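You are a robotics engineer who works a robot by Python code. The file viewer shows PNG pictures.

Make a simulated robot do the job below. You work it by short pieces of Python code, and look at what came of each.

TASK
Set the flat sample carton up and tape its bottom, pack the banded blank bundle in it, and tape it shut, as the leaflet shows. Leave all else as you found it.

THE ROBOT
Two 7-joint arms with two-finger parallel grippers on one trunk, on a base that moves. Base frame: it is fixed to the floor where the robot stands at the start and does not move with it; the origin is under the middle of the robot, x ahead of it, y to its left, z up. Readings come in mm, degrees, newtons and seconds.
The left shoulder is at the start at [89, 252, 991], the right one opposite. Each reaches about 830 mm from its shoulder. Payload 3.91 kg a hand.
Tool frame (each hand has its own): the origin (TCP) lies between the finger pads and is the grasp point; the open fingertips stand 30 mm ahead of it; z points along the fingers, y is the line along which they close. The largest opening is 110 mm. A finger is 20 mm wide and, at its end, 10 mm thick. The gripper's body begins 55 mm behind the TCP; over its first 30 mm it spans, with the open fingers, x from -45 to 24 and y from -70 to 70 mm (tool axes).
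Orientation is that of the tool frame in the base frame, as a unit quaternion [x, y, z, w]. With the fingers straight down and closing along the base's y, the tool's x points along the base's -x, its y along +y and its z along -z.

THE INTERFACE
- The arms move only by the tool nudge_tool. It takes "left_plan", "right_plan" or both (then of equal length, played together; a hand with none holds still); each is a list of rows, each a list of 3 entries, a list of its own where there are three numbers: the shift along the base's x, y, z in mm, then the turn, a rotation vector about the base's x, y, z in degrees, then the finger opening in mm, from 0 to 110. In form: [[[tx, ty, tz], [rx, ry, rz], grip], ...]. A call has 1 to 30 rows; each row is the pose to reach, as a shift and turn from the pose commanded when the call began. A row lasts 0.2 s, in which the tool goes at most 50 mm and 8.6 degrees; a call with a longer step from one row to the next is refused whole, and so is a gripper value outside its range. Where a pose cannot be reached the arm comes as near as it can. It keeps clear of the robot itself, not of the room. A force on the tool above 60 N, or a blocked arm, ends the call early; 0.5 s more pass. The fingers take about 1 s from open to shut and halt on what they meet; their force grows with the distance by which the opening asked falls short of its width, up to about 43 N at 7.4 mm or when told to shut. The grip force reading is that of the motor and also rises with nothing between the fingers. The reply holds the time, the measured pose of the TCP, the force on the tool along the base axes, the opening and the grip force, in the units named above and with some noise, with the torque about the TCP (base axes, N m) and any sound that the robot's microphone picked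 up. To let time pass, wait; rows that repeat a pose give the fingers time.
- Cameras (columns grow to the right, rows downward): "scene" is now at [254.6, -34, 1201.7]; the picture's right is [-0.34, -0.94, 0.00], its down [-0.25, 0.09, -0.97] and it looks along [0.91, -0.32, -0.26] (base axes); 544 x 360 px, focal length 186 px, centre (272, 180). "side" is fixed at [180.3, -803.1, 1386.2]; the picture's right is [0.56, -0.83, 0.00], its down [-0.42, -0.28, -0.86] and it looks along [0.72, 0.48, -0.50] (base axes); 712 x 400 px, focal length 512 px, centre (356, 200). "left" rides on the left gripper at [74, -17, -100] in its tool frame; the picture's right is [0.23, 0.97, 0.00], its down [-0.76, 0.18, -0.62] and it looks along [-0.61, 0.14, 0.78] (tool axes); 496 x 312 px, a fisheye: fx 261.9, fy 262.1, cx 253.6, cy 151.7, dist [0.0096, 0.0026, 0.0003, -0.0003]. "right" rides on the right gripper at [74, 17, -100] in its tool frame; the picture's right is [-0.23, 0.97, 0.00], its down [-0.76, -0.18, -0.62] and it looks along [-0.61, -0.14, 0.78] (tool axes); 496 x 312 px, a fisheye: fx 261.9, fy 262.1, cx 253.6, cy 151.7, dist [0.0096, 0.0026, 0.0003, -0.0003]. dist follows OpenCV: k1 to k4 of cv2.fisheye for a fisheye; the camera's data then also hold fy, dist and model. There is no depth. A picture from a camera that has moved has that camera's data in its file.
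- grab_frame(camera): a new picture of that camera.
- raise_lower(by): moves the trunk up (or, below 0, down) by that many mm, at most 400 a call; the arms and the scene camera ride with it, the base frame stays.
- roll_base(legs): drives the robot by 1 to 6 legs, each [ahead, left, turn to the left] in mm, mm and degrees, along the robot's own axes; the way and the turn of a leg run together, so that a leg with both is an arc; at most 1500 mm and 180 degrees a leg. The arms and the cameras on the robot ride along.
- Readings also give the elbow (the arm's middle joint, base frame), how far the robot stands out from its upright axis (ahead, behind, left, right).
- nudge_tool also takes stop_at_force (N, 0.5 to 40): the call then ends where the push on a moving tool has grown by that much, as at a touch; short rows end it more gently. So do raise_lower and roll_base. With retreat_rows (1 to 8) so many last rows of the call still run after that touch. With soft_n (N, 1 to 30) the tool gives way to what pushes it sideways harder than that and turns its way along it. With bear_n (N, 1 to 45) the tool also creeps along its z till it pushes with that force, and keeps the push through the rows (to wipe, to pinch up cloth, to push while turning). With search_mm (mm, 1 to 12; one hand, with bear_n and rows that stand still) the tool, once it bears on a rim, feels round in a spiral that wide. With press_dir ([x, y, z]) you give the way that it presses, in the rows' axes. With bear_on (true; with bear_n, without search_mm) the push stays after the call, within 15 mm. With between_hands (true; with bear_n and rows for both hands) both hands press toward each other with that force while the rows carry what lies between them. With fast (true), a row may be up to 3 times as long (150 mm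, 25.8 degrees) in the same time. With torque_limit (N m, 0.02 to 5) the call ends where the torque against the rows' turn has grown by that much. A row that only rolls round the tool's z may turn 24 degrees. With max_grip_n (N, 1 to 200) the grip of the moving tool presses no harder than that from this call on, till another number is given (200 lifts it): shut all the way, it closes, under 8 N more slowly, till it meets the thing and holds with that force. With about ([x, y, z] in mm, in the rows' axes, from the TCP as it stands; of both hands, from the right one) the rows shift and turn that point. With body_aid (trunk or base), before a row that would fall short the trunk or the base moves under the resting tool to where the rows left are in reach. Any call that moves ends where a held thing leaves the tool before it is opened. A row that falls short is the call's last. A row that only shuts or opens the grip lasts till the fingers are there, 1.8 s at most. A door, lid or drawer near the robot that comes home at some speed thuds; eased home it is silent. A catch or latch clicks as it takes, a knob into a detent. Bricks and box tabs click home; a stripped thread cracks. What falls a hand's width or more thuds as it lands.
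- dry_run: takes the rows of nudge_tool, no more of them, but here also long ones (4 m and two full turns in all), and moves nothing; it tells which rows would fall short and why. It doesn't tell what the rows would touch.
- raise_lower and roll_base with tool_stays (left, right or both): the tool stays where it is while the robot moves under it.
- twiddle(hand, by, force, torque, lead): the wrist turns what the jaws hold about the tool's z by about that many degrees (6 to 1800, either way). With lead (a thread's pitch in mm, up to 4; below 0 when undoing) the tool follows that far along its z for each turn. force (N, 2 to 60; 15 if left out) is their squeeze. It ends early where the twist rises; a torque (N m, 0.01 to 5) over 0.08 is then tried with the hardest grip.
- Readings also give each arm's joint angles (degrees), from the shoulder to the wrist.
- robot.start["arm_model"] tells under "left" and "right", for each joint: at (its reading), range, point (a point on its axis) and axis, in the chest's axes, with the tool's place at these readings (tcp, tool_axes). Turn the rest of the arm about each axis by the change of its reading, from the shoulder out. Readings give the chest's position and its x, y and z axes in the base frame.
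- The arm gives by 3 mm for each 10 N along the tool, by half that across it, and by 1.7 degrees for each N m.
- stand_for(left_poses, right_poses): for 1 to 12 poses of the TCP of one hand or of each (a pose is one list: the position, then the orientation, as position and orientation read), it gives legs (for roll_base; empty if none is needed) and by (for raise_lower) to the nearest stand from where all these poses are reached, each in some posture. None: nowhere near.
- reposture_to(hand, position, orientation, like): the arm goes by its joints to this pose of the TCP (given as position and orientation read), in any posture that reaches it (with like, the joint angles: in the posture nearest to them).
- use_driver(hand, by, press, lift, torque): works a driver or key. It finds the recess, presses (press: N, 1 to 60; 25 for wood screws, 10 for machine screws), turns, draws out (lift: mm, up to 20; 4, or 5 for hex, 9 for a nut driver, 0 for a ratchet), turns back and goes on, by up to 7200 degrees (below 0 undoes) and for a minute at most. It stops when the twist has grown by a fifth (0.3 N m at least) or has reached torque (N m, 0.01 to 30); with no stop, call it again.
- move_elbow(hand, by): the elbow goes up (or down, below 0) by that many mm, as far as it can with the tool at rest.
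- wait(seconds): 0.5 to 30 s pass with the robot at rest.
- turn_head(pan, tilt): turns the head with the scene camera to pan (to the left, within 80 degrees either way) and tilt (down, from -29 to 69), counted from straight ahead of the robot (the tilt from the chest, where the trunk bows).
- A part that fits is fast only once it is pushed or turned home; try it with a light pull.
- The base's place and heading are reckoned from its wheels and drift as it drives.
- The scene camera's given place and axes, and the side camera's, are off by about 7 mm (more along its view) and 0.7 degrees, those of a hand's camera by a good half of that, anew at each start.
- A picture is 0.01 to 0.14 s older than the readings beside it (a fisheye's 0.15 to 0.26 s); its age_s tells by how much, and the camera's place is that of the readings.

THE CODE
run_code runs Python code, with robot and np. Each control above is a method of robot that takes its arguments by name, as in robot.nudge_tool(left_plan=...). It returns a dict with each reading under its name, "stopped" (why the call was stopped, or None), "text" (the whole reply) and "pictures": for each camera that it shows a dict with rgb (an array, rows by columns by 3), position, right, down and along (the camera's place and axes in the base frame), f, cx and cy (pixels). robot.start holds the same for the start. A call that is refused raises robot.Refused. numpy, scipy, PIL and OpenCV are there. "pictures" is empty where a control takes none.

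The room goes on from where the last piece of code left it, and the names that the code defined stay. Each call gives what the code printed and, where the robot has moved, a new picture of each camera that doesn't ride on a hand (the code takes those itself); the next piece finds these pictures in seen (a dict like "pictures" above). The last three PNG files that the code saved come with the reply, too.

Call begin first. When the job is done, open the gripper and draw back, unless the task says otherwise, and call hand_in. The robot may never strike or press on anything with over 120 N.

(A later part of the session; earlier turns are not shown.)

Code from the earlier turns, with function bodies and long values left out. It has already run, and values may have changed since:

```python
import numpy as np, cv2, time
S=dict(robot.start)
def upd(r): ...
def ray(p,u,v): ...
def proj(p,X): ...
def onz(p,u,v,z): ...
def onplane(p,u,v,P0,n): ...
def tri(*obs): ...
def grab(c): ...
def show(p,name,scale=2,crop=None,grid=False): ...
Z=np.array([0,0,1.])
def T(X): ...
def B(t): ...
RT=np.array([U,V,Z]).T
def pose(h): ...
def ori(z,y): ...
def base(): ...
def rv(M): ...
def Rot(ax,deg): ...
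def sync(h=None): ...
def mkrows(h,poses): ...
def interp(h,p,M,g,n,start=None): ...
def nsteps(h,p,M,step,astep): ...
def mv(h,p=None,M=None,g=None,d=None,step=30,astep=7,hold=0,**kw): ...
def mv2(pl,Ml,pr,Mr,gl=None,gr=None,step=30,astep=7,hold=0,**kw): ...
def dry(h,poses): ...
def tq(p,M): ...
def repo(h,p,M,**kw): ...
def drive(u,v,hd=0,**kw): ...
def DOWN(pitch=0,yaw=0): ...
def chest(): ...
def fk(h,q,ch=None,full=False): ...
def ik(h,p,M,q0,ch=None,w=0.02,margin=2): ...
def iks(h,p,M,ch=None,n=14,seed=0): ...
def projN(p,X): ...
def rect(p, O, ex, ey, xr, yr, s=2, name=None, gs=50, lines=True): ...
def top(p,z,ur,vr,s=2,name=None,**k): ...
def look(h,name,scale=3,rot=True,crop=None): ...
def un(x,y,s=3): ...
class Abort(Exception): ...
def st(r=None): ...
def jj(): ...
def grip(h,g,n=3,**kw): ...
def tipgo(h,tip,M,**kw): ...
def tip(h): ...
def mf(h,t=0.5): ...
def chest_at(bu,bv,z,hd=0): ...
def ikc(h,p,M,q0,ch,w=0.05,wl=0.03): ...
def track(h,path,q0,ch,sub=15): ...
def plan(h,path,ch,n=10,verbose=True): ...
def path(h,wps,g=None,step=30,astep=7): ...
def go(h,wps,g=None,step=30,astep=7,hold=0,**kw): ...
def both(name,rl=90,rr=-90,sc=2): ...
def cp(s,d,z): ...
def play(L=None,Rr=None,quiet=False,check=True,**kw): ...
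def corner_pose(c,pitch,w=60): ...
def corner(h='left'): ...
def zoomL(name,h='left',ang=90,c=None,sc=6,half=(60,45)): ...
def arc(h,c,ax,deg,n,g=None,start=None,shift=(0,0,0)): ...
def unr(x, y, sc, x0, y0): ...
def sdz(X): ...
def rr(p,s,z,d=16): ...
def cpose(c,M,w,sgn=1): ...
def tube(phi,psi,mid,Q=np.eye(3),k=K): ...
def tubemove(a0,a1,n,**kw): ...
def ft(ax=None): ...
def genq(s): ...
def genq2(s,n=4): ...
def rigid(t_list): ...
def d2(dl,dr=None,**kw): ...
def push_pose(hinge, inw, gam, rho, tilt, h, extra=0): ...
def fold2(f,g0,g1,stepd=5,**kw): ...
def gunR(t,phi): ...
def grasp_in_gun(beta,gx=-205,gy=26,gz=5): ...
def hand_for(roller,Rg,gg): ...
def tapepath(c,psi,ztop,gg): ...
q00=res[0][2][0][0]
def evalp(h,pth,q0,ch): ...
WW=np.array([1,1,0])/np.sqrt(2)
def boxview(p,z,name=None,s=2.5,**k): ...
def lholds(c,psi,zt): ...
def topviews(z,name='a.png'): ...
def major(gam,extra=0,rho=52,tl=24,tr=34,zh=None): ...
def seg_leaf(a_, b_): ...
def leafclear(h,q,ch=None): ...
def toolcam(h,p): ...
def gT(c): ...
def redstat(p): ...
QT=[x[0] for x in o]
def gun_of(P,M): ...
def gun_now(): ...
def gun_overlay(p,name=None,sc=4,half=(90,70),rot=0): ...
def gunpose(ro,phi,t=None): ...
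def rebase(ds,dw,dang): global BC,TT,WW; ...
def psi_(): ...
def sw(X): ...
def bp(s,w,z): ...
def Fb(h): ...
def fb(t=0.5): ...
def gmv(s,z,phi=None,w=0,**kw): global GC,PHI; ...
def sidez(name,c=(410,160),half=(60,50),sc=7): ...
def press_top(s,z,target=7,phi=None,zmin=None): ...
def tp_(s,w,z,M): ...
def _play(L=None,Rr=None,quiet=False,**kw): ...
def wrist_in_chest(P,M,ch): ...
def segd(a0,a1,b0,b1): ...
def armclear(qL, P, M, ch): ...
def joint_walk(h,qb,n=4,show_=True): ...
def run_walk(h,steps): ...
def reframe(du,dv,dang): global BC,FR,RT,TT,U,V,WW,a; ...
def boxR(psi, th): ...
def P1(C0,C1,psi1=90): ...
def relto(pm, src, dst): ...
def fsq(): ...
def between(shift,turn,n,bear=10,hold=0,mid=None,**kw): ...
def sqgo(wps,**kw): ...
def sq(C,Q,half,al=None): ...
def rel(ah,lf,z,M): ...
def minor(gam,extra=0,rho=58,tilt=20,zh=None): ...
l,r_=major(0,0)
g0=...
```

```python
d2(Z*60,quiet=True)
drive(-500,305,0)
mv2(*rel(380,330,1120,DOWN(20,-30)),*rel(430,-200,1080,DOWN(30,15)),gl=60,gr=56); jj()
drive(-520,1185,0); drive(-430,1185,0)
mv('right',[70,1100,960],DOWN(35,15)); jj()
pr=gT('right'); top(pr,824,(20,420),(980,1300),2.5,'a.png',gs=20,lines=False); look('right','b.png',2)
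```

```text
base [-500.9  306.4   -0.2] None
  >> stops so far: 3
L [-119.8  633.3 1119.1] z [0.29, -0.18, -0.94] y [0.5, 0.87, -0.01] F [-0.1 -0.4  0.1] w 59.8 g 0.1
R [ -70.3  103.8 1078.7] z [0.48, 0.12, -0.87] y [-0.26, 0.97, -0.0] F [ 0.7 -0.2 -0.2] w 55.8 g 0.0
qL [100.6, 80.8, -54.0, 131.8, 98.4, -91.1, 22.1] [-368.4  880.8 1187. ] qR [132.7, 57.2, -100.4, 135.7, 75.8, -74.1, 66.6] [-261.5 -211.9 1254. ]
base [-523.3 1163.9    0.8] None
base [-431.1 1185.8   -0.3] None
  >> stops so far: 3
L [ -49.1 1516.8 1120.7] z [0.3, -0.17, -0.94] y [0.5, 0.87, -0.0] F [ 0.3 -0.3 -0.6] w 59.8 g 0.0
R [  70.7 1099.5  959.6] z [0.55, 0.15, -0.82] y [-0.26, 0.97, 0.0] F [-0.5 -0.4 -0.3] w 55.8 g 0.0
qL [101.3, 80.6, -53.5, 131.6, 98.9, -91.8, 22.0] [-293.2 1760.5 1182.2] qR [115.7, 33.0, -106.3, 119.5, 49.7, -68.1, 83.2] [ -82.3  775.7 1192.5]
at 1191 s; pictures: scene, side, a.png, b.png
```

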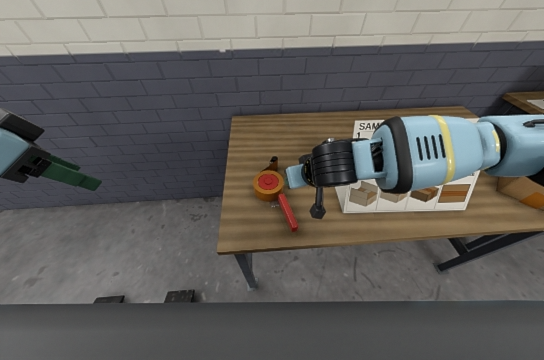

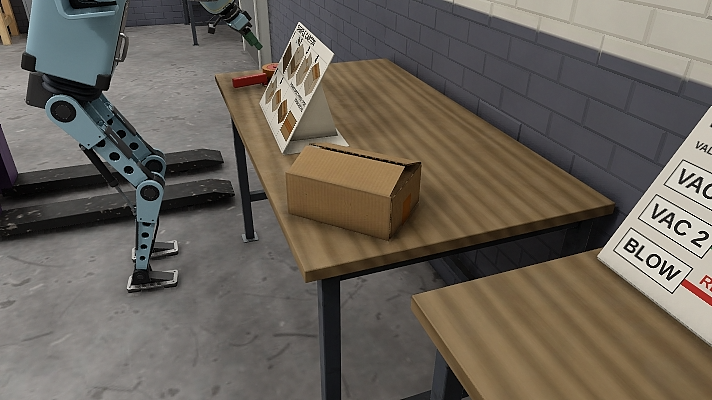

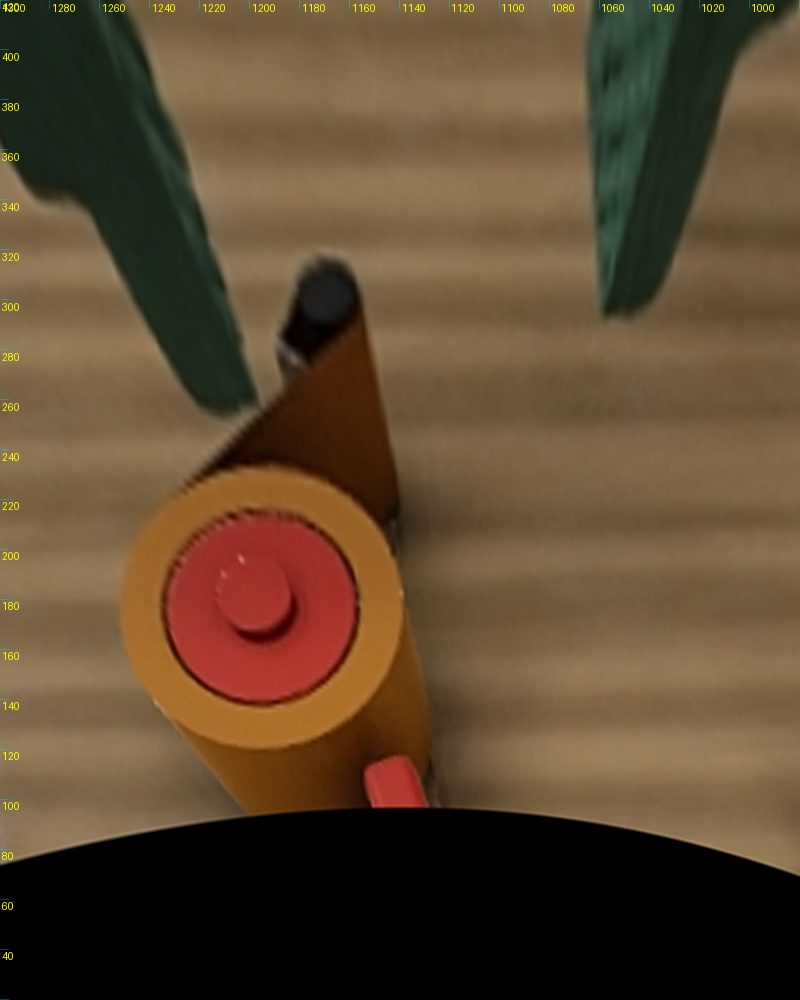

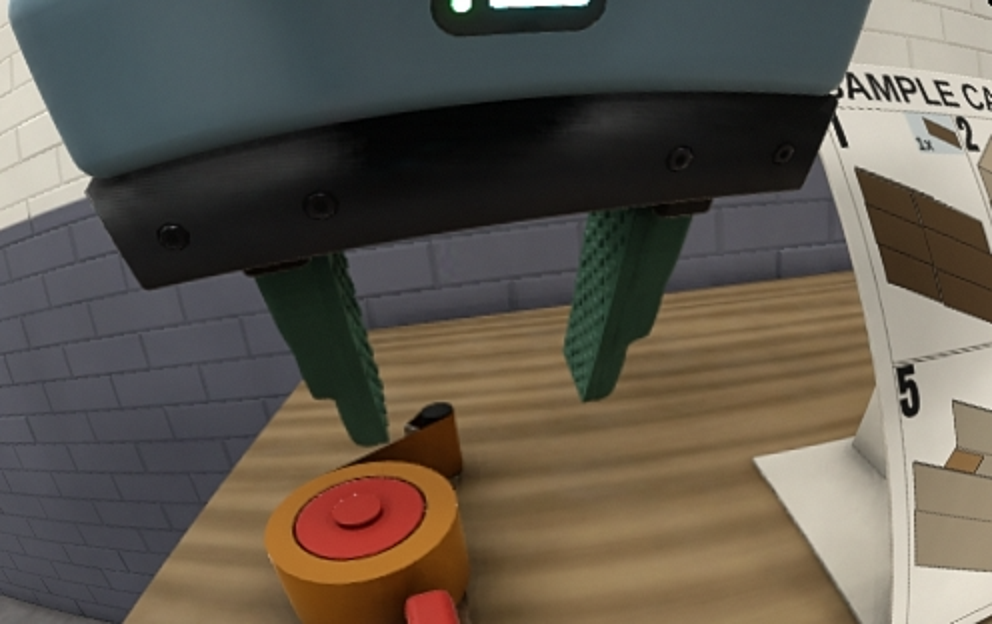

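```python
mv('right',[70,1130,940],DOWN(5,15),quiet=True); jj()
pr=gT('right'); 
hd_=Rot(Z,15)[:,0]; lf_=Rot(Z,15)[:,1]; O=np.array([117,1143,824.])
rect(pr,O,lf_,hd_,(110,-70),(200,-150),3,'a.png',gs=10,lines=False); look('right','b.png',2)
```

```text
qL [100.6, 80.7, -54.0, 131.7, 98.4, -91.2, 21.8] [-298.6 1760.8 1188.8] qR [113.9, 20.2, -102.3, 94.7, 86.9, -76.0, 60.2] [ -54.3  847.3 1188.1]
at 1192 s; pictures: scene, side, a.png, b.png
```

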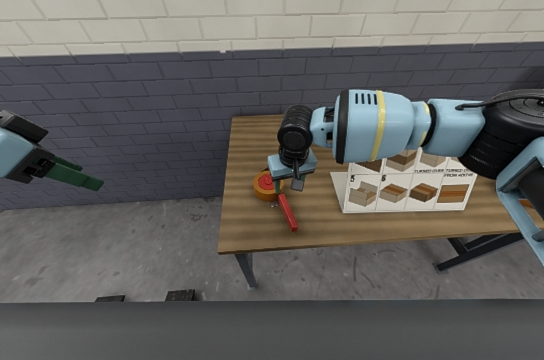

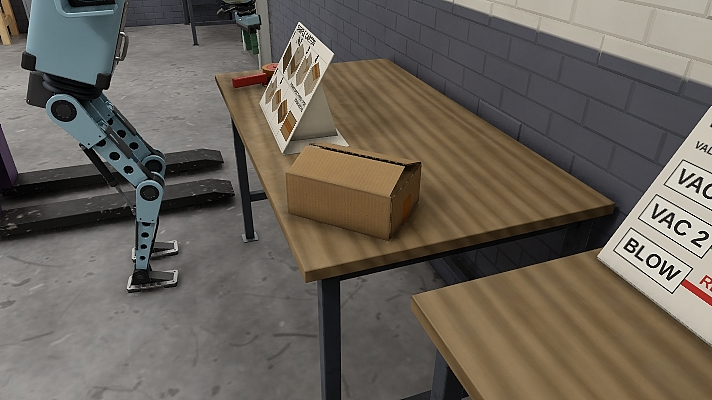

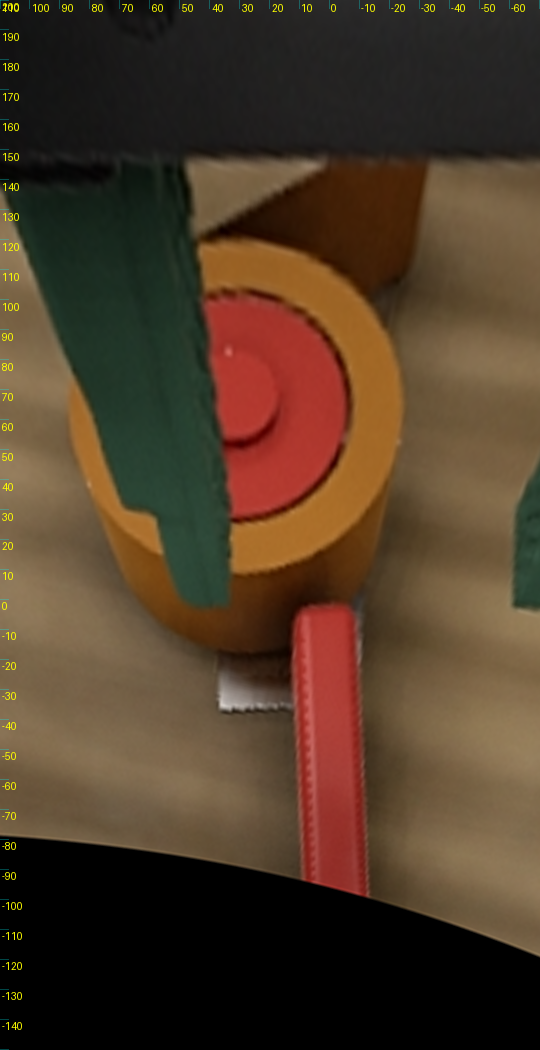

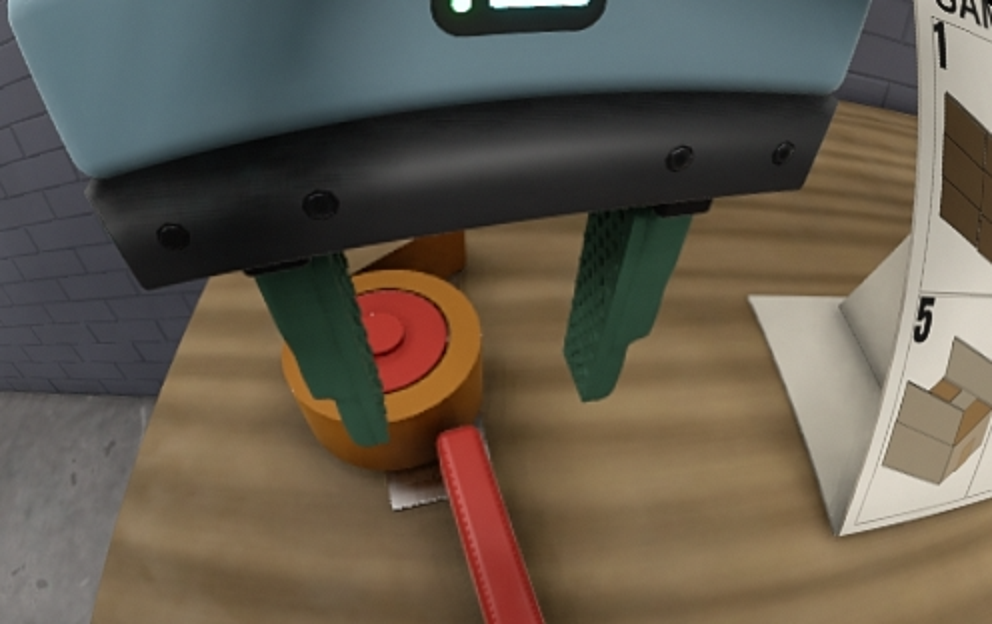

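```python
Pg=O-30.5*hd_+0.4*lf_; Pg[2]=816; Mg=DOWN(45,17); print(Pg)
mv('right',Pg-25*hd_+Z*70,Mg,quiet=True); jj()
mv('right',Pg-12*hd_+Z*25,Mg,step=15,quiet=True); pr=gT('right'); rect(pr,O,lf_,hd_,(110,-70),(120,-90),3,'a.png',gs=10,lines=False)
r=mv('right',Pg,Mg,step=6,stop_at_force=6); look('right','b.png',2); jj()
```

```text
[  87.4 1135.5  816. ]
qL [100.6, 80.7, -54.0, 131.7, 98.4, -91.1, 21.8] [-298.6 1760.8 1188.8] qR [104.4, 27.5, -113.0, 116.8, 23.1, -66.7, 95.9] [ -73.3  805.5 1133.3]
  >> stops so far: 3
L [ -47.6 1517.6 1120.6] z [0.29, -0.17, -0.94] y [0.5, 0.86, -0.0] F [-0.2 -0.6  0.2] w 59.8 g 0.0
R [  88.3 1135.9  816. ] z [0.67, 0.21, -0.71] y [-0.29, 0.96, 0.0] F [-0.1 -0.4  1.2] w 55.8 g 0.0
qL [100.7, 80.7, -54.0, 131.7, 98.5, -91.3, 21.8] [-298.5 1760.9 1186.7] qR [97.4, 23.6, -115.2, 104.0, 16.9, -59.3, 96.8] [ -74.   825.2 1096.4]
at 1197 s; pictures: scene, side, a.png, b.png
```

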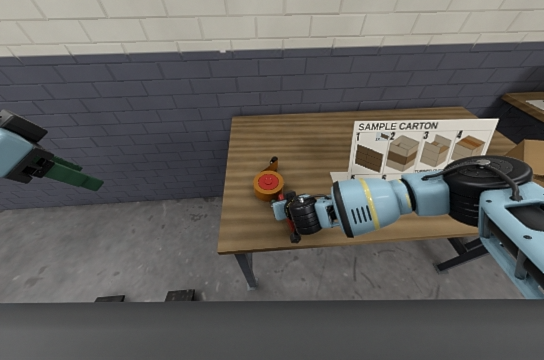

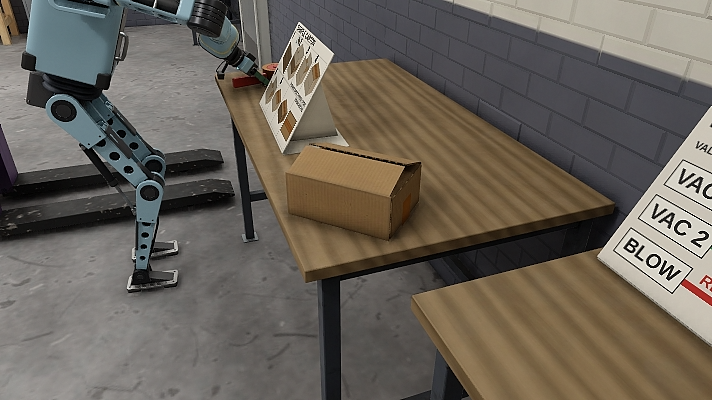

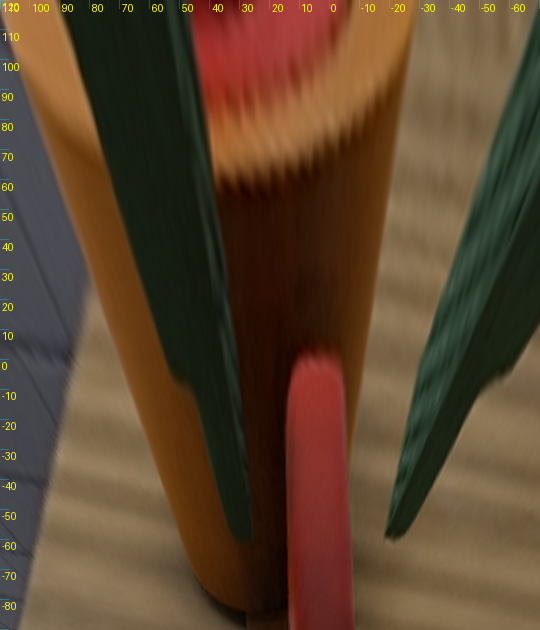

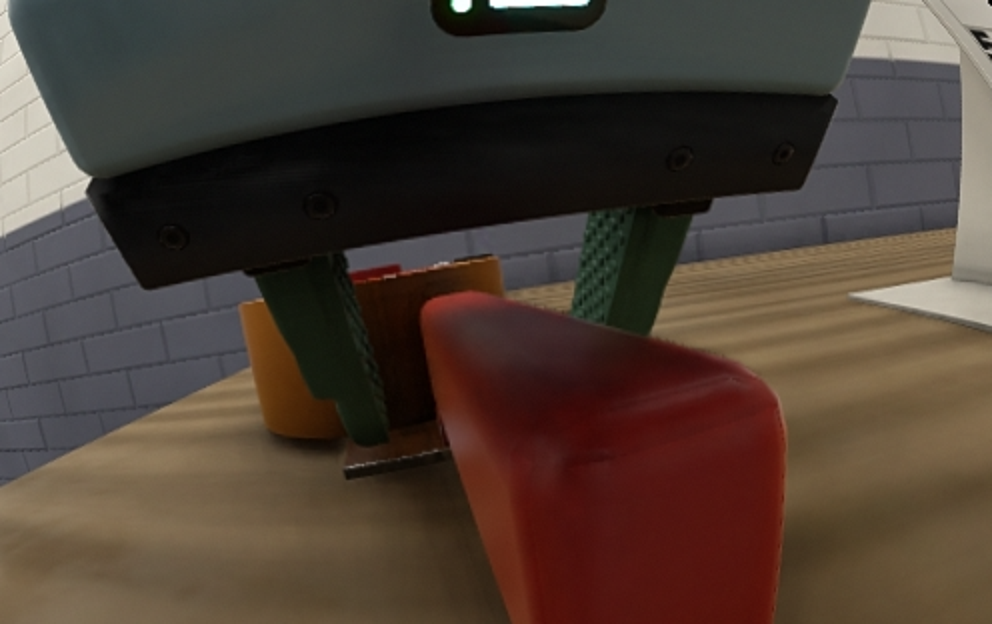

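```python
mv('right',d=1.5*lf_,quiet=True,check=False); grip('right',0,4); gP=pose('right'); print(gP[0],redstat(gT('right')))
gg=(np.array([-197.,32.8,4.5]),grasp_in_gun(45)[1]); print(gun_now())
mv('right',d=[0,0,20],step=7,quiet=True); ft(); print(redstat(gT('right')))
mv('right',d=[-20,0,100],step=20,quiet=True); ft(); print(redstat(gT('right')),S['right_width']); jj(); look('right','b.png',2); gun_overlay(gT('scene'),'a.png',6,(60,50))
```

```text
>> left_mean force: [0.16, -0.18, 0.08]
  >> right_mean force: [-0.22, -0.15, 1.43]
  >> stops so far: 3
L [ -47.7 1517.5 1120.5] z [0.29, -0.17, -0.94] y [0.5, 0.86, -0.0] F [ 0.5 -0.2  0.3] w 59.8 g 0.0
R [  88.  1136.8  816.1] z [0.68, 0.2, -0.71] y [-0.29, 0.96, 0.0] F [-2.7 -1.5  4. ] w 21.7 g 43.0
[  88.  1136.8  816.1] ([103, 240, 99, 254, 100, 257], [131, 137])
(array([ 286.1, 1162.3,  811.3]), array([[ 1. , -0.3,  0. ],
       [ 0.3,  1. , -0. ],
       [-0. ,  0. ,  1. ]]))
l [-0.1 -0.   0.2] [0.01, 0.02, 0.0] r [ 0.2 -0.3 -3.7] [-0.16, 0.29, -0.02]
([103, 239, 99, 255, 100, 269], [131, 137])
l [-0.3  0.1  0.1] [0.0, 0.01, 0.01] r [-0.1  0.1 -4.3] [-0.15, 0.29, -0.01]
([103, 240, 100, 254, 100, 269], [131, 137]) 21.7
qL [101.0, 80.7, -53.8, 131.7, 98.6, -91.4, 21.9] [-297.2 1761.6 1184.4] qR [110.9, 27.5, -110.1, 119.7, 31.4, -68.8, 93.5] [ -70.   805.3 1167.1]
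at 1202 s; pictures: scene, side, b.png, a.png
```

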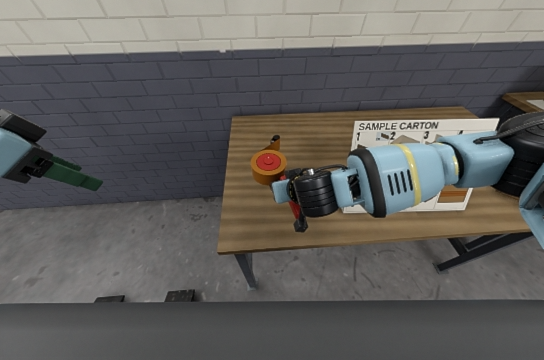

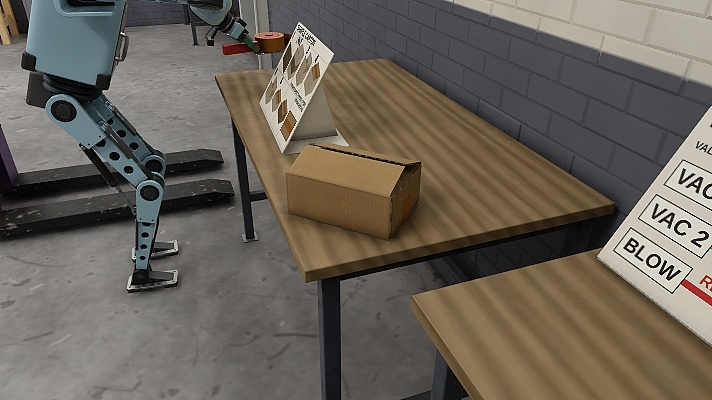

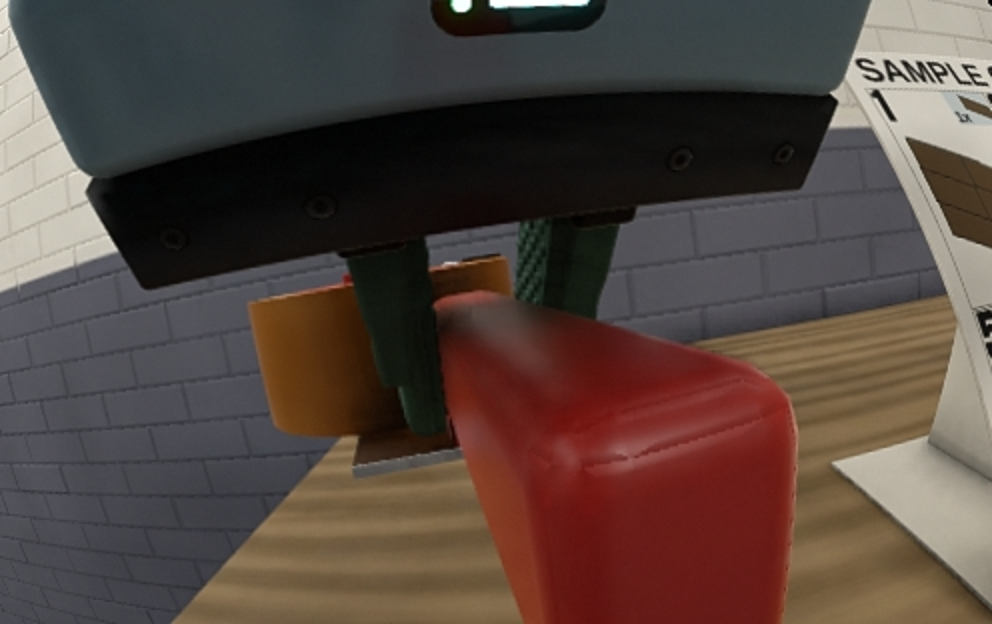

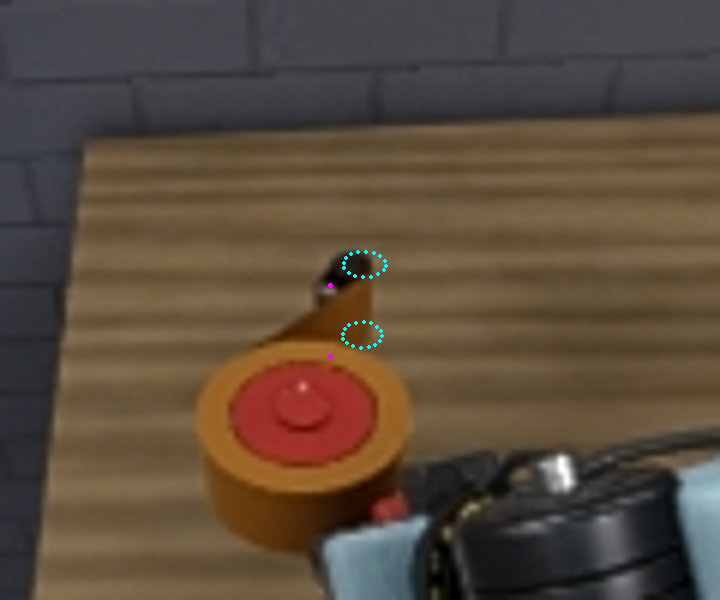

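```python
RS0=redstat(gT('right'))
mv('right',*rel(440,-130,1010,DOWN(45,15)),quiet=True); jj()
drive(-720,1185,0); drive(-720,320,0); print(chest()[0]); st(); jj()
steps=joint_walk('right',QT[2],4)
print(redstat(gT('right')))
```

```text
qL [100.8, 80.7, -53.9, 131.7, 98.5, -91.3, 21.8] [-297.7 1764.  1188.8] qR [120.8, 44.9, -109.1, 140.5, 37.9, -74.1, 92.6] [-120.3  719.9 1214.4]
base [-710.2 1183.3    0.4] None
base [-719.8  311.3    1. ] None
[-690.6  311.2 1192.7]
L [-347.7  648.8 1120.6] z [0.3, -0.17, -0.94] y [0.49, 0.87, -0.0] F [-0.1  0.6  0.1] w 59.8 g 0.0
R [-284.1  185.9 1008.8] z [0.68, 0.19, -0.71] y [-0.27, 0.96, 0.0] F [-0.4  0.2 -4.2] w 21.7 g 43.3
qL [100.8, 80.7, -53.9, 131.7, 98.5, -91.3, 21.8] [-602.5  890.3 1185.4] qR [120.8, 44.9, -109.1, 140.5, 37.9, -74.1, 92.6] [-406.8 -150.4 1212.3]
0.25 [-229.9  276.  1136.1] [-123.5  403.  1247.7]
0.5 [-254.3  314.8 1199.8] [-314.9  491.  1271.8]
0.75 [-238.8  289.  1168.5] [-336.5  427.8 1063.1]
1.0 [-145.   175.1 1150.8] [-147.2  177.   951.1]
([103, 241, 99, 256, 97, 269], [129, 134])
at 1214 s; pictures: scene, side
```

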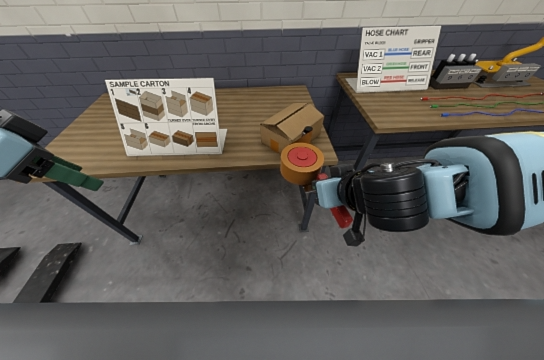

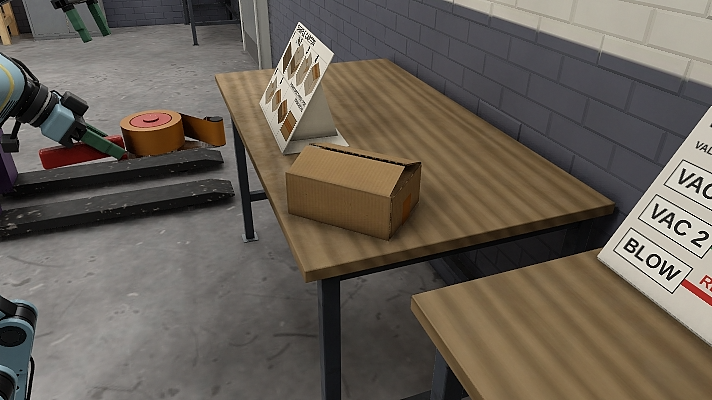

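```python
mv('left',*rel(330,480,1080,DOWN(20,-10)),quiet=True)
run_walk('right',joint_walk('right',QT[2],4,False)); st(); jj()
print(redstat(gT('right')),gun_now())
ZT=884
ch=chest_at(-390,315,1180,0)
pth=[gunpose(bp(s,0,ZT+dz),ph) for s,dz,ph in [(-160,100,92),(-160,-55,97),(-131,-55,97),(-121,12,90),(-20,8,80)]]
e,m,o=evalp('right',pth,QT[0],ch); print(e,m)
for q,w_,el in o: print(np.round(q),np.round(w_),np.round(el))
for P,M in pth: print(wrist_in_chest(P,M,ch), P+M@np.array([74,17,-100]))
```

```text
[125.9, 47.0, -91.2, 106.7, -97.6, 55.5, 16.8]
L [-398.3  797.4 1080.8] z [0.34, -0.05, -0.94] y [0.16, 0.99, 0.0] F [0.2 0.2 0.9] w 59.8 g 0.0
R [-143.9  175.8 1143. ] z [0.55, 0.43, -0.72] y [0.72, -0.68, 0.14] F [ 0.5  0.1 -5.2] w 21.7 g 43.3
qL [95.2, 109.3, -61.8, 128.4, 98.1, -76.7, 11.5] [-757.4  885.9 1219.7] qR [125.9, 47.0, -91.2, 106.7, -97.6, 55.5, 16.8] [-423.7 -157.8 1242.1]
([104, 239, 99, 254, 99, 270], [130, 136]) (array([-147.9,  179.9,  943.3]), array([[ 0.1,  0.7, -0.7],
       [-0.1, -0.7, -0.7],
       [-1. ,  0.1,  0. ]]))
0.1 31
[123.  40. -83.  63. -70.  65. -24.] [47.  0.] [ -67. -128. 1228.]
[107.  41. -83.  60. -66.  55. -33.] [55.  0.] [ -64. -131. 1150.]
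[108.  44. -84.  70. -69.  51. -26.] [62.  0.] [ -75. -145. 1152.]
[116.  47. -86.  82. -79.  52. -13.] [54.  0.] [ -86. -158. 1191.]
[ 117.   47.  -86.  113. -110.   56.   22.] [31.  0.] [ -88. -161. 1193.]
[ 474.  -353.7  342.6] [ 307.5   33.6 1302.1]
[ 554.6 -373.4  202.7] [ 327.3   14.6 1140.6]
[ 535.3 -353.4  194.6] [ 306.4   34.7 1140.6]
[ 473.6 -318.7  248.5] [ 271.3   68.3 1216. ]
[ 368.9 -208.7  201.3] [ 157.6  177.1 1215.8]
at 1224 s; pictures: scene, side
```

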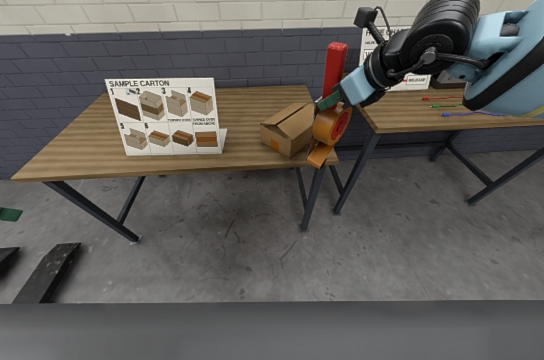

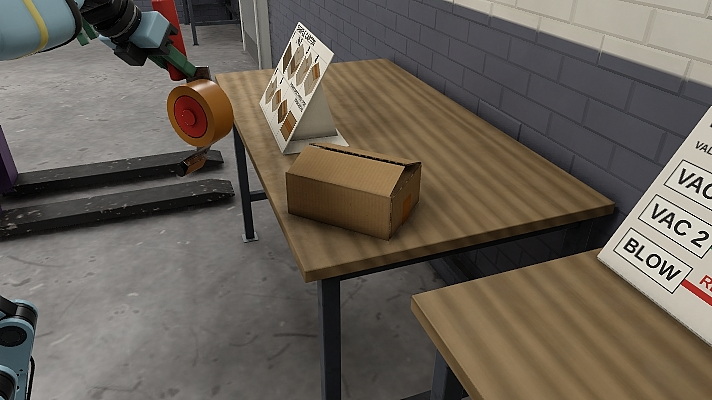

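```python
mv('right',d=[0,-40,60],quiet=True)
mv('left',*rel(380,250,1110,DOWN(25,-35)),quiet=True)
drive(-390,315,0)
mv('right',*gunpose(bp(-165,0,ZT+90),92),quiet=True)
M1=DOWN(35,-psi_())
mv('left',*tp_(110,0,ZT+90,M1),g=60); jj()
pl=gT('left'); boxview(pl,ZT-1,'a.png',3); gun_overlay(pl,'b.png',4,(110,90),180); print(chest()[0])
```

```text
base [-396.3  313.    -0.4] None
  >> stops so far: 3
L [ 74.6 290.7 998.3] z [0.42, -0.4, -0.82] y [0.69, 0.72, 0.0] F [-0.2 -1.   0.2] w 59.8 g 0.1
R [ 307.8   59.8 1166.8] z [0.47, 0.53, -0.71] y [0.72, -0.69, -0.04] F [-0.2  0.5 -3.7] w 21.7 g 43.7
qL [92.7, 23.2, -75.3, 116.0, 52.3, -78.5, 44.8] [ -39.1  666.  1086.4] qR [119.0, 38.5, -80.6, 61.0, -71.8, 64.2, -24.8] [ -69.  -125.5 1225.8]
[-362.3  310.9 1191.3]
at 1233 s; pictures: scene, side, a.png, b.png
```

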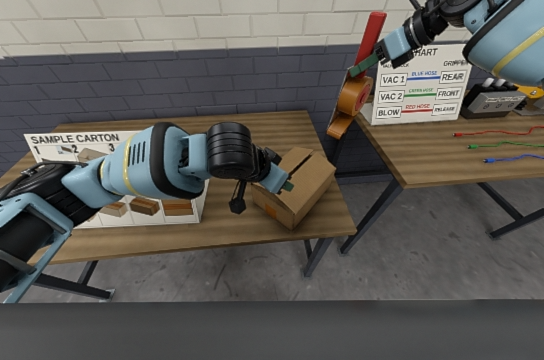

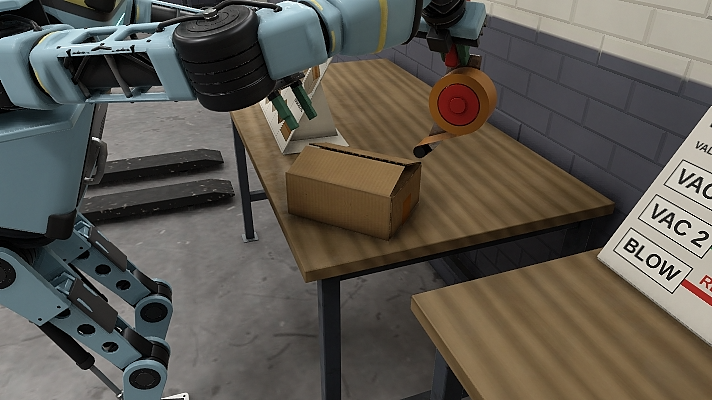

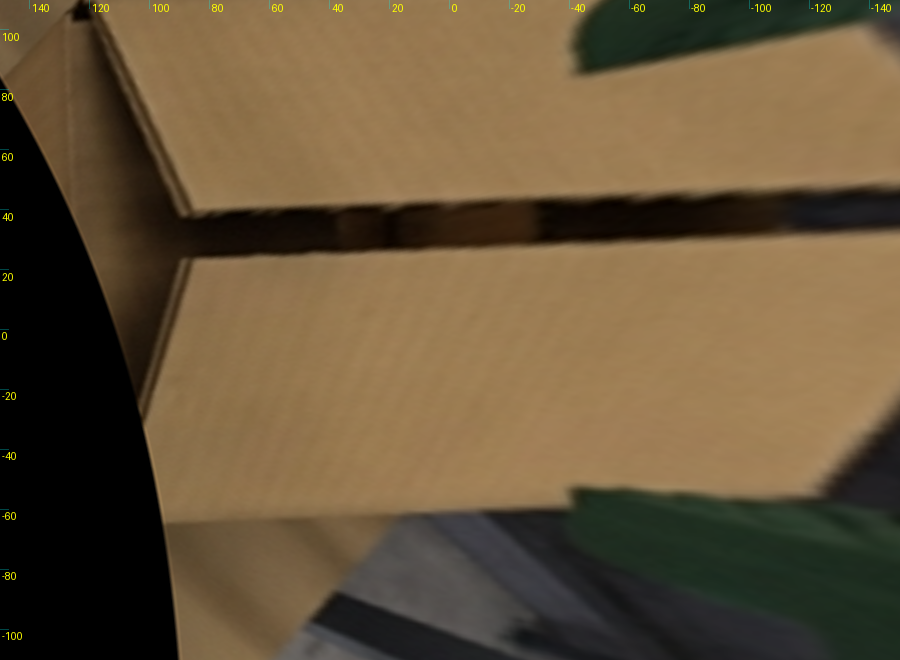

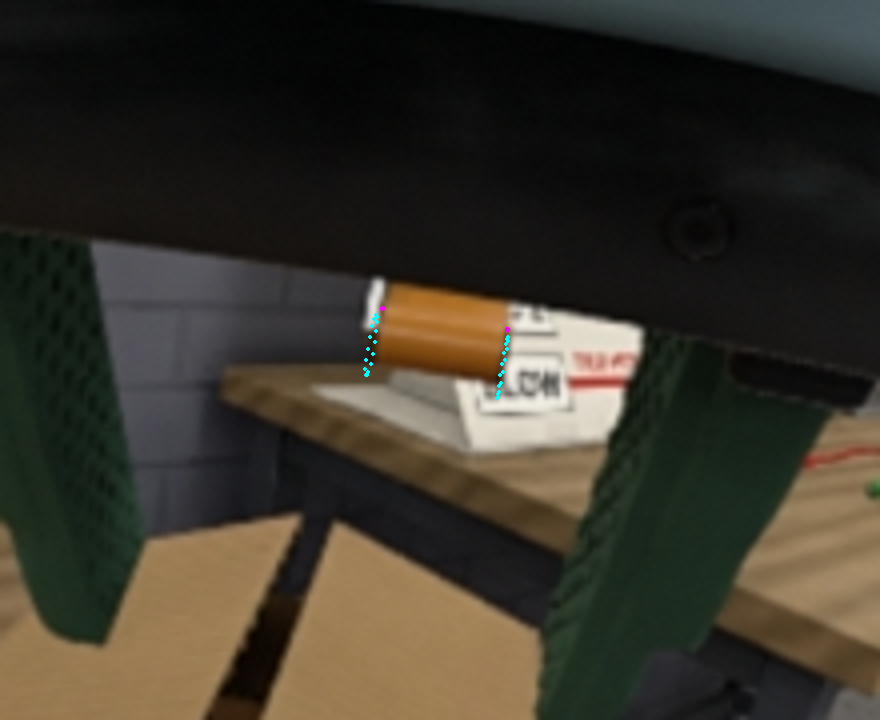

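```python
rebase(3,24.5,2.2)
M1=DOWN(35,-psi_())
mv2(*tp_(35,0,ZT+55,M1),*gunpose(bp(-165,0,ZT+70),92),quiet=True)
pl=gT('left'); boxview(pl,ZT+28,'a.png',3)
mv('left',*tp_(35,0,ZT+12,M1),step=6,quiet=True); fb()
for dz in(7,4,2,0,-2,-3.5):
    mv('left',*tp_(35,0,ZT+dz,M1),step=3,quiet=True,check=False); f=mf('left'); print(dz,f,(tip('left')[2]-10*abs(pose('left')[1][2,0])).round(1))
    if f[2]>12: break
pl=gT('left'); boxview(pl,ZT-0.5,'b.png',3); sidez('c.png',(380,160),(120,90),4); jj()
```

```text
BC [178.5 222.7   0. ] psi 41.56
L [-0.8 -0.3  4.8] R [ 0.3 -0.1 -3.6] Tq [0.02, 0.07, -0.02] roller [-163.6   -0.5  953.9] w 21.7
7 [-0.6  0.7  5.8] 888.1
4 [-0.3  1.1  6.3] 886.1
2 [ 0.7 -1.1  7.2] 884.8
0 [-0.9 -0.3 10.7] 884.5
-2 [-1.8  0.3 14. ] 884.4
qL [87.0, 15.9, -79.3, 95.3, 45.3, -66.1, 38.3] [ -41.7  626.2 1050.3] qR [117.1, 32.3, -80.1, 53.2, -71.1, 64.0, -29.8] [ -49.4  -97.2 1216.1]
at 1242 s; pictures: scene, side, a.png, b.png, c.png
```

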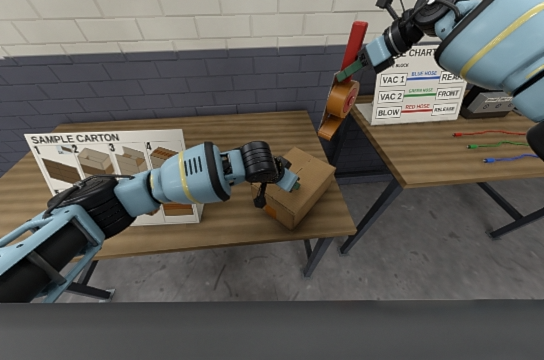

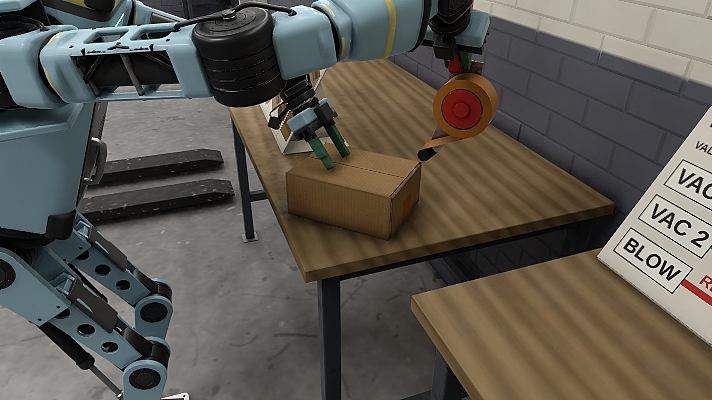

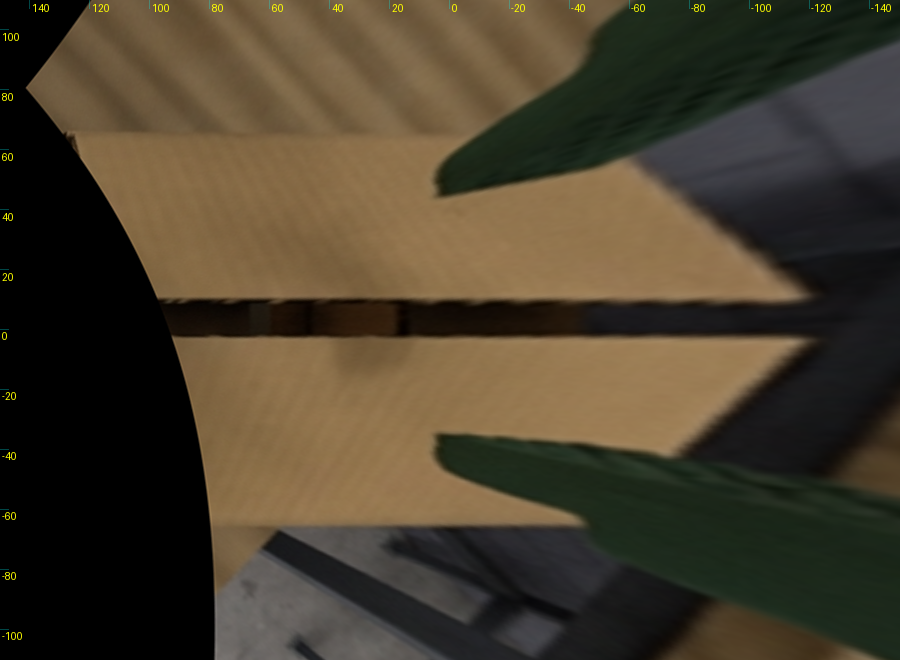

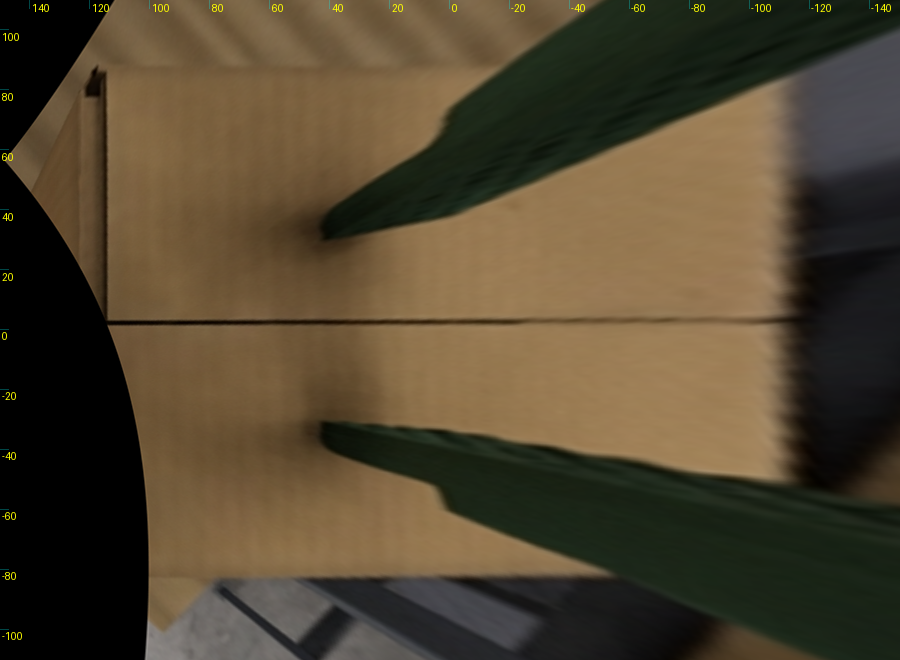

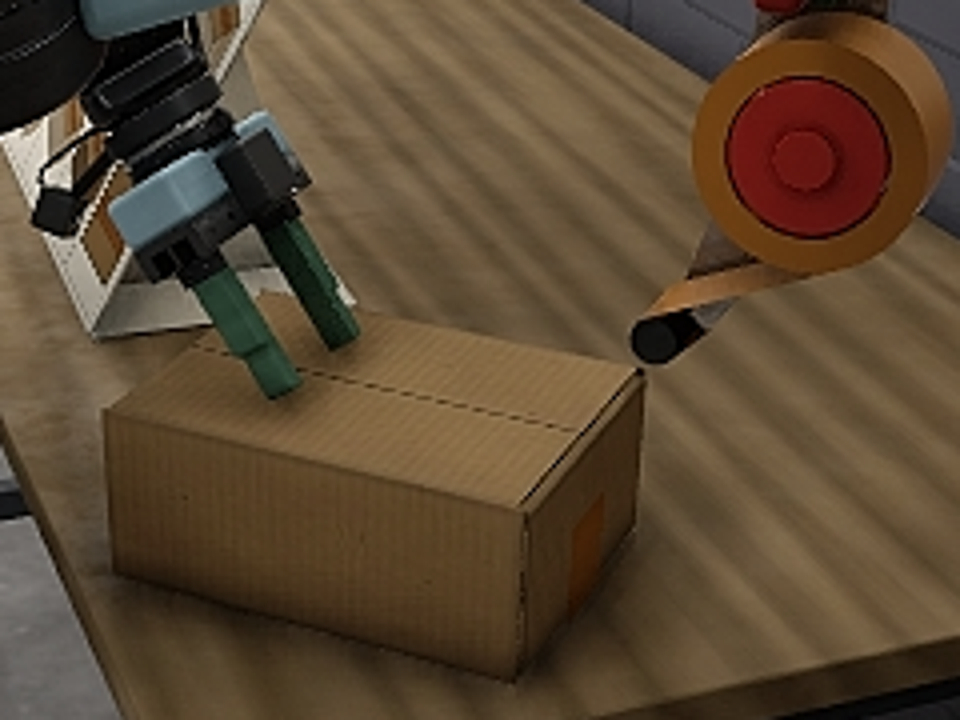

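```python
rebase(-0.5,2.7,0.2)
mv('right',*gunpose(bp(-160,0,ZT+40),95),quiet=True); GC=(-160,0,ZT+40,95); PHI=95
print(dry('right',[gunpose(bp(s,0,ZT+dz),ph) for s,dz,ph in [(-160,-55,97),(-131,-55,97),(-131,0,92),(-121,10,90),(-20,8,80)]]))
gmv(-152,ZT-55,97,step=12); fb(); jj(); sidez('a.png',(420,180),(70,60),7)
for s in(-145,-141,-138,-135,-132,-130,-128):
    gmv(s,ZT-55,97,step=2,check=False); print(s,end=' '); fb()
    if Fb('right')[0]<-3.8: break
sidez('b.png',(420,180),(70,60),7); print(redstat(gT('right')))
```

```text
BC [180.7 224.4   0. ] psi 41.36
every row is in reach
L [ 1.2 -0.8 13.6] R [-0.   0.2 -4.3] Tq [-0.01, 0.05, 0.03] roller [-151.4   -0.3  828.8] w 21.7
qL [87.0, 15.9, -79.3, 95.3, 45.3, -66.1, 38.3] [ -41.7  626.2 1050.3] qR [104.2, 30.5, -77.9, 47.9, -68.3, 57.9, -38.3] [ -46.2  -86.2 1148.9]
-145 L [ 0.9 -0.4 13.6] R [-0.1  0.3 -4.2] Tq [0.05, 0.09, -0.02] roller [-145.     0.2  828.8] w 21.7
-141 L [ 1.7 -0.3 13.4] R [-0.1  0.2 -3.9] Tq [0.0, 0.02, -0.04] roller [-141.4    0.5  830.2] w 21.7
-138 L [ 0.9 -0.8 13.6] R [ 0.1 -0.2 -4.3] Tq [0.03, 0.06, 0.0] roller [-137.9    0.2  828.2] w 21.7
-135 L [ 1.3 -0.5 13.6] R [-0.5  0.  -4.3] Tq [0.09, -0.08, 0.04] roller [-135.6   -0.7  829.7] w 21.7
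-132 L [ 2.1 -0.7 13.9] R [-2.2 -0.1 -4. ] Tq [0.05, -0.45, 0.03] roller [-137.6   -0.5  829.4] w 21.7
-130 L [ 1.8 -0.5 13.8] R [-3.8 -0.3 -3.2] Tq [0.06, -0.64, -0.01] roller [-137.6    0.1  828.1] w 21.7
  >> heard: rip, snap, rip
-128 L [ 2.2 -0.8 14.1] R [-5.5  0.3 -3.1] Tq [-0.01, -0.88, 0.03] roller [-135.7    0.4  828.3] w 21.7
([103, 239, 99, 253, 99, 270], [131, 137])
at 1255 s; pictures: scene, side, a.png, b.png
```

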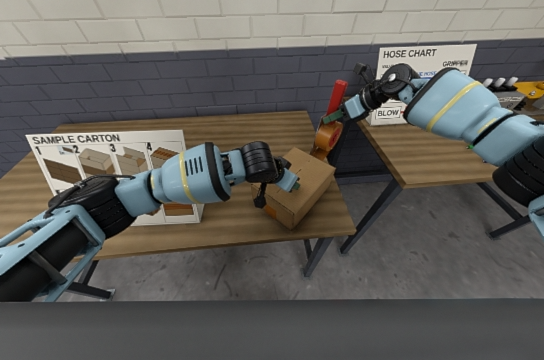

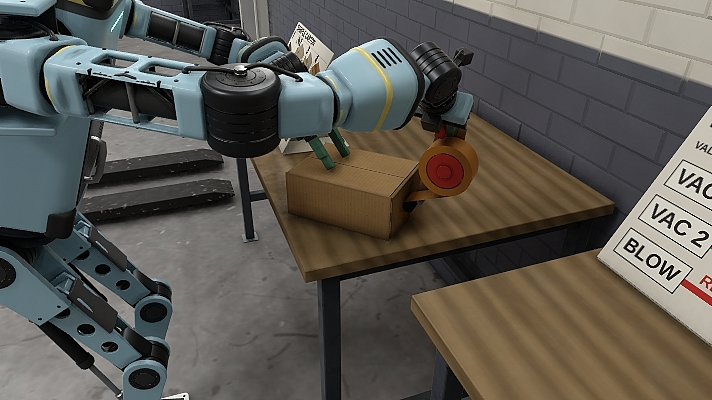

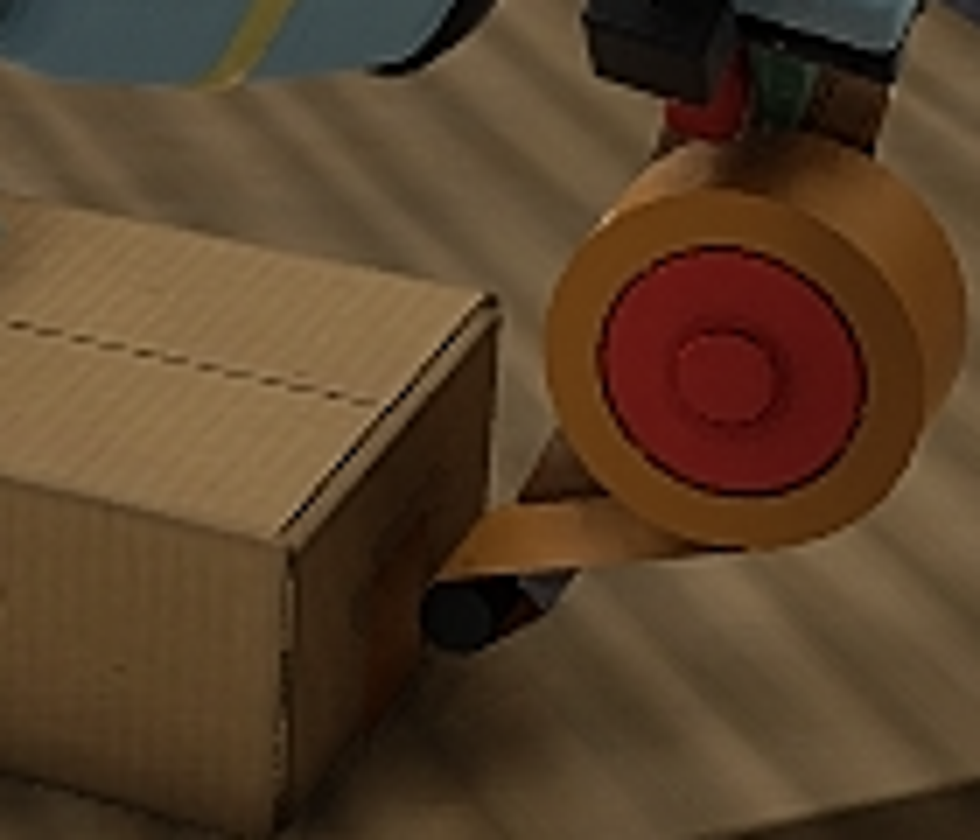

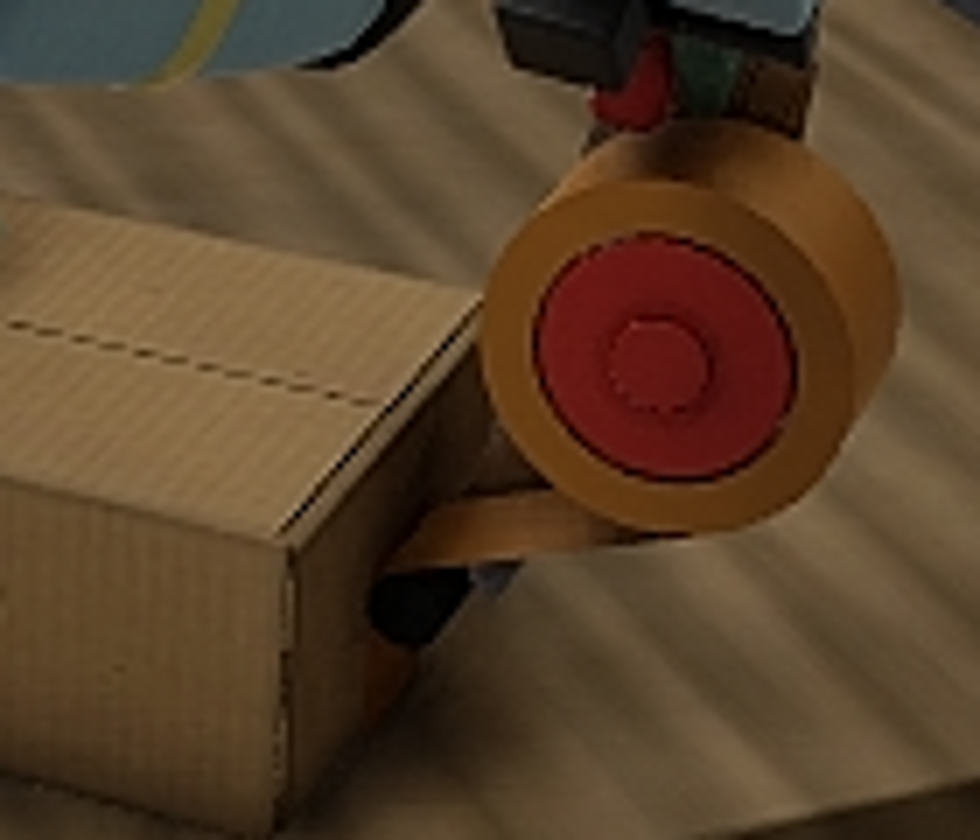

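```python
gmv(-128.5,ZT-45,97,step=2,check=False); fb()
gmv(-128.5,ZT-35,97,step=2,check=False); fb()
gmv(-128.5,ZT-22,97,step=2,check=False); fb()
def avg(cam,n=4):
    ps_=[gT(cam) for i in range(n)]; p=ps_[0]; p['rgb']=np.mean([x['rgb'] for x in ps_],0).astype('u1'); return p
def bright(p,g=0.7): q=dict(p); q['rgb']=(255*(p['rgb']/255.)**g).astype('u1'); return q
show(bright(avg('side')),'b.png',9,(375,150,465,245))
```

```text
>> heard: snap, rip
L [ 2.2 -0.5 13.6] R [-4.7 -0.3 -4.6] Tq [0.04, -0.77, 0.02] roller [-136.    -0.4  836.8] w 21.7
  >> heard: rip
L [ 2.4 -0.5 14.1] R [-4.1 -0.  -4.6] Tq [0.05, -0.77, 0.08] roller [-135.2   -1.8  847. ] w 21.7
L [ 2.1 -0.2 14.1] R [-4.2 -0.  -4. ] Tq [0.02, -0.75, 0.05] roller [-134.8    0.6  860.4] w 21.7
at 1261 s; pictures: scene, side, b.png
```

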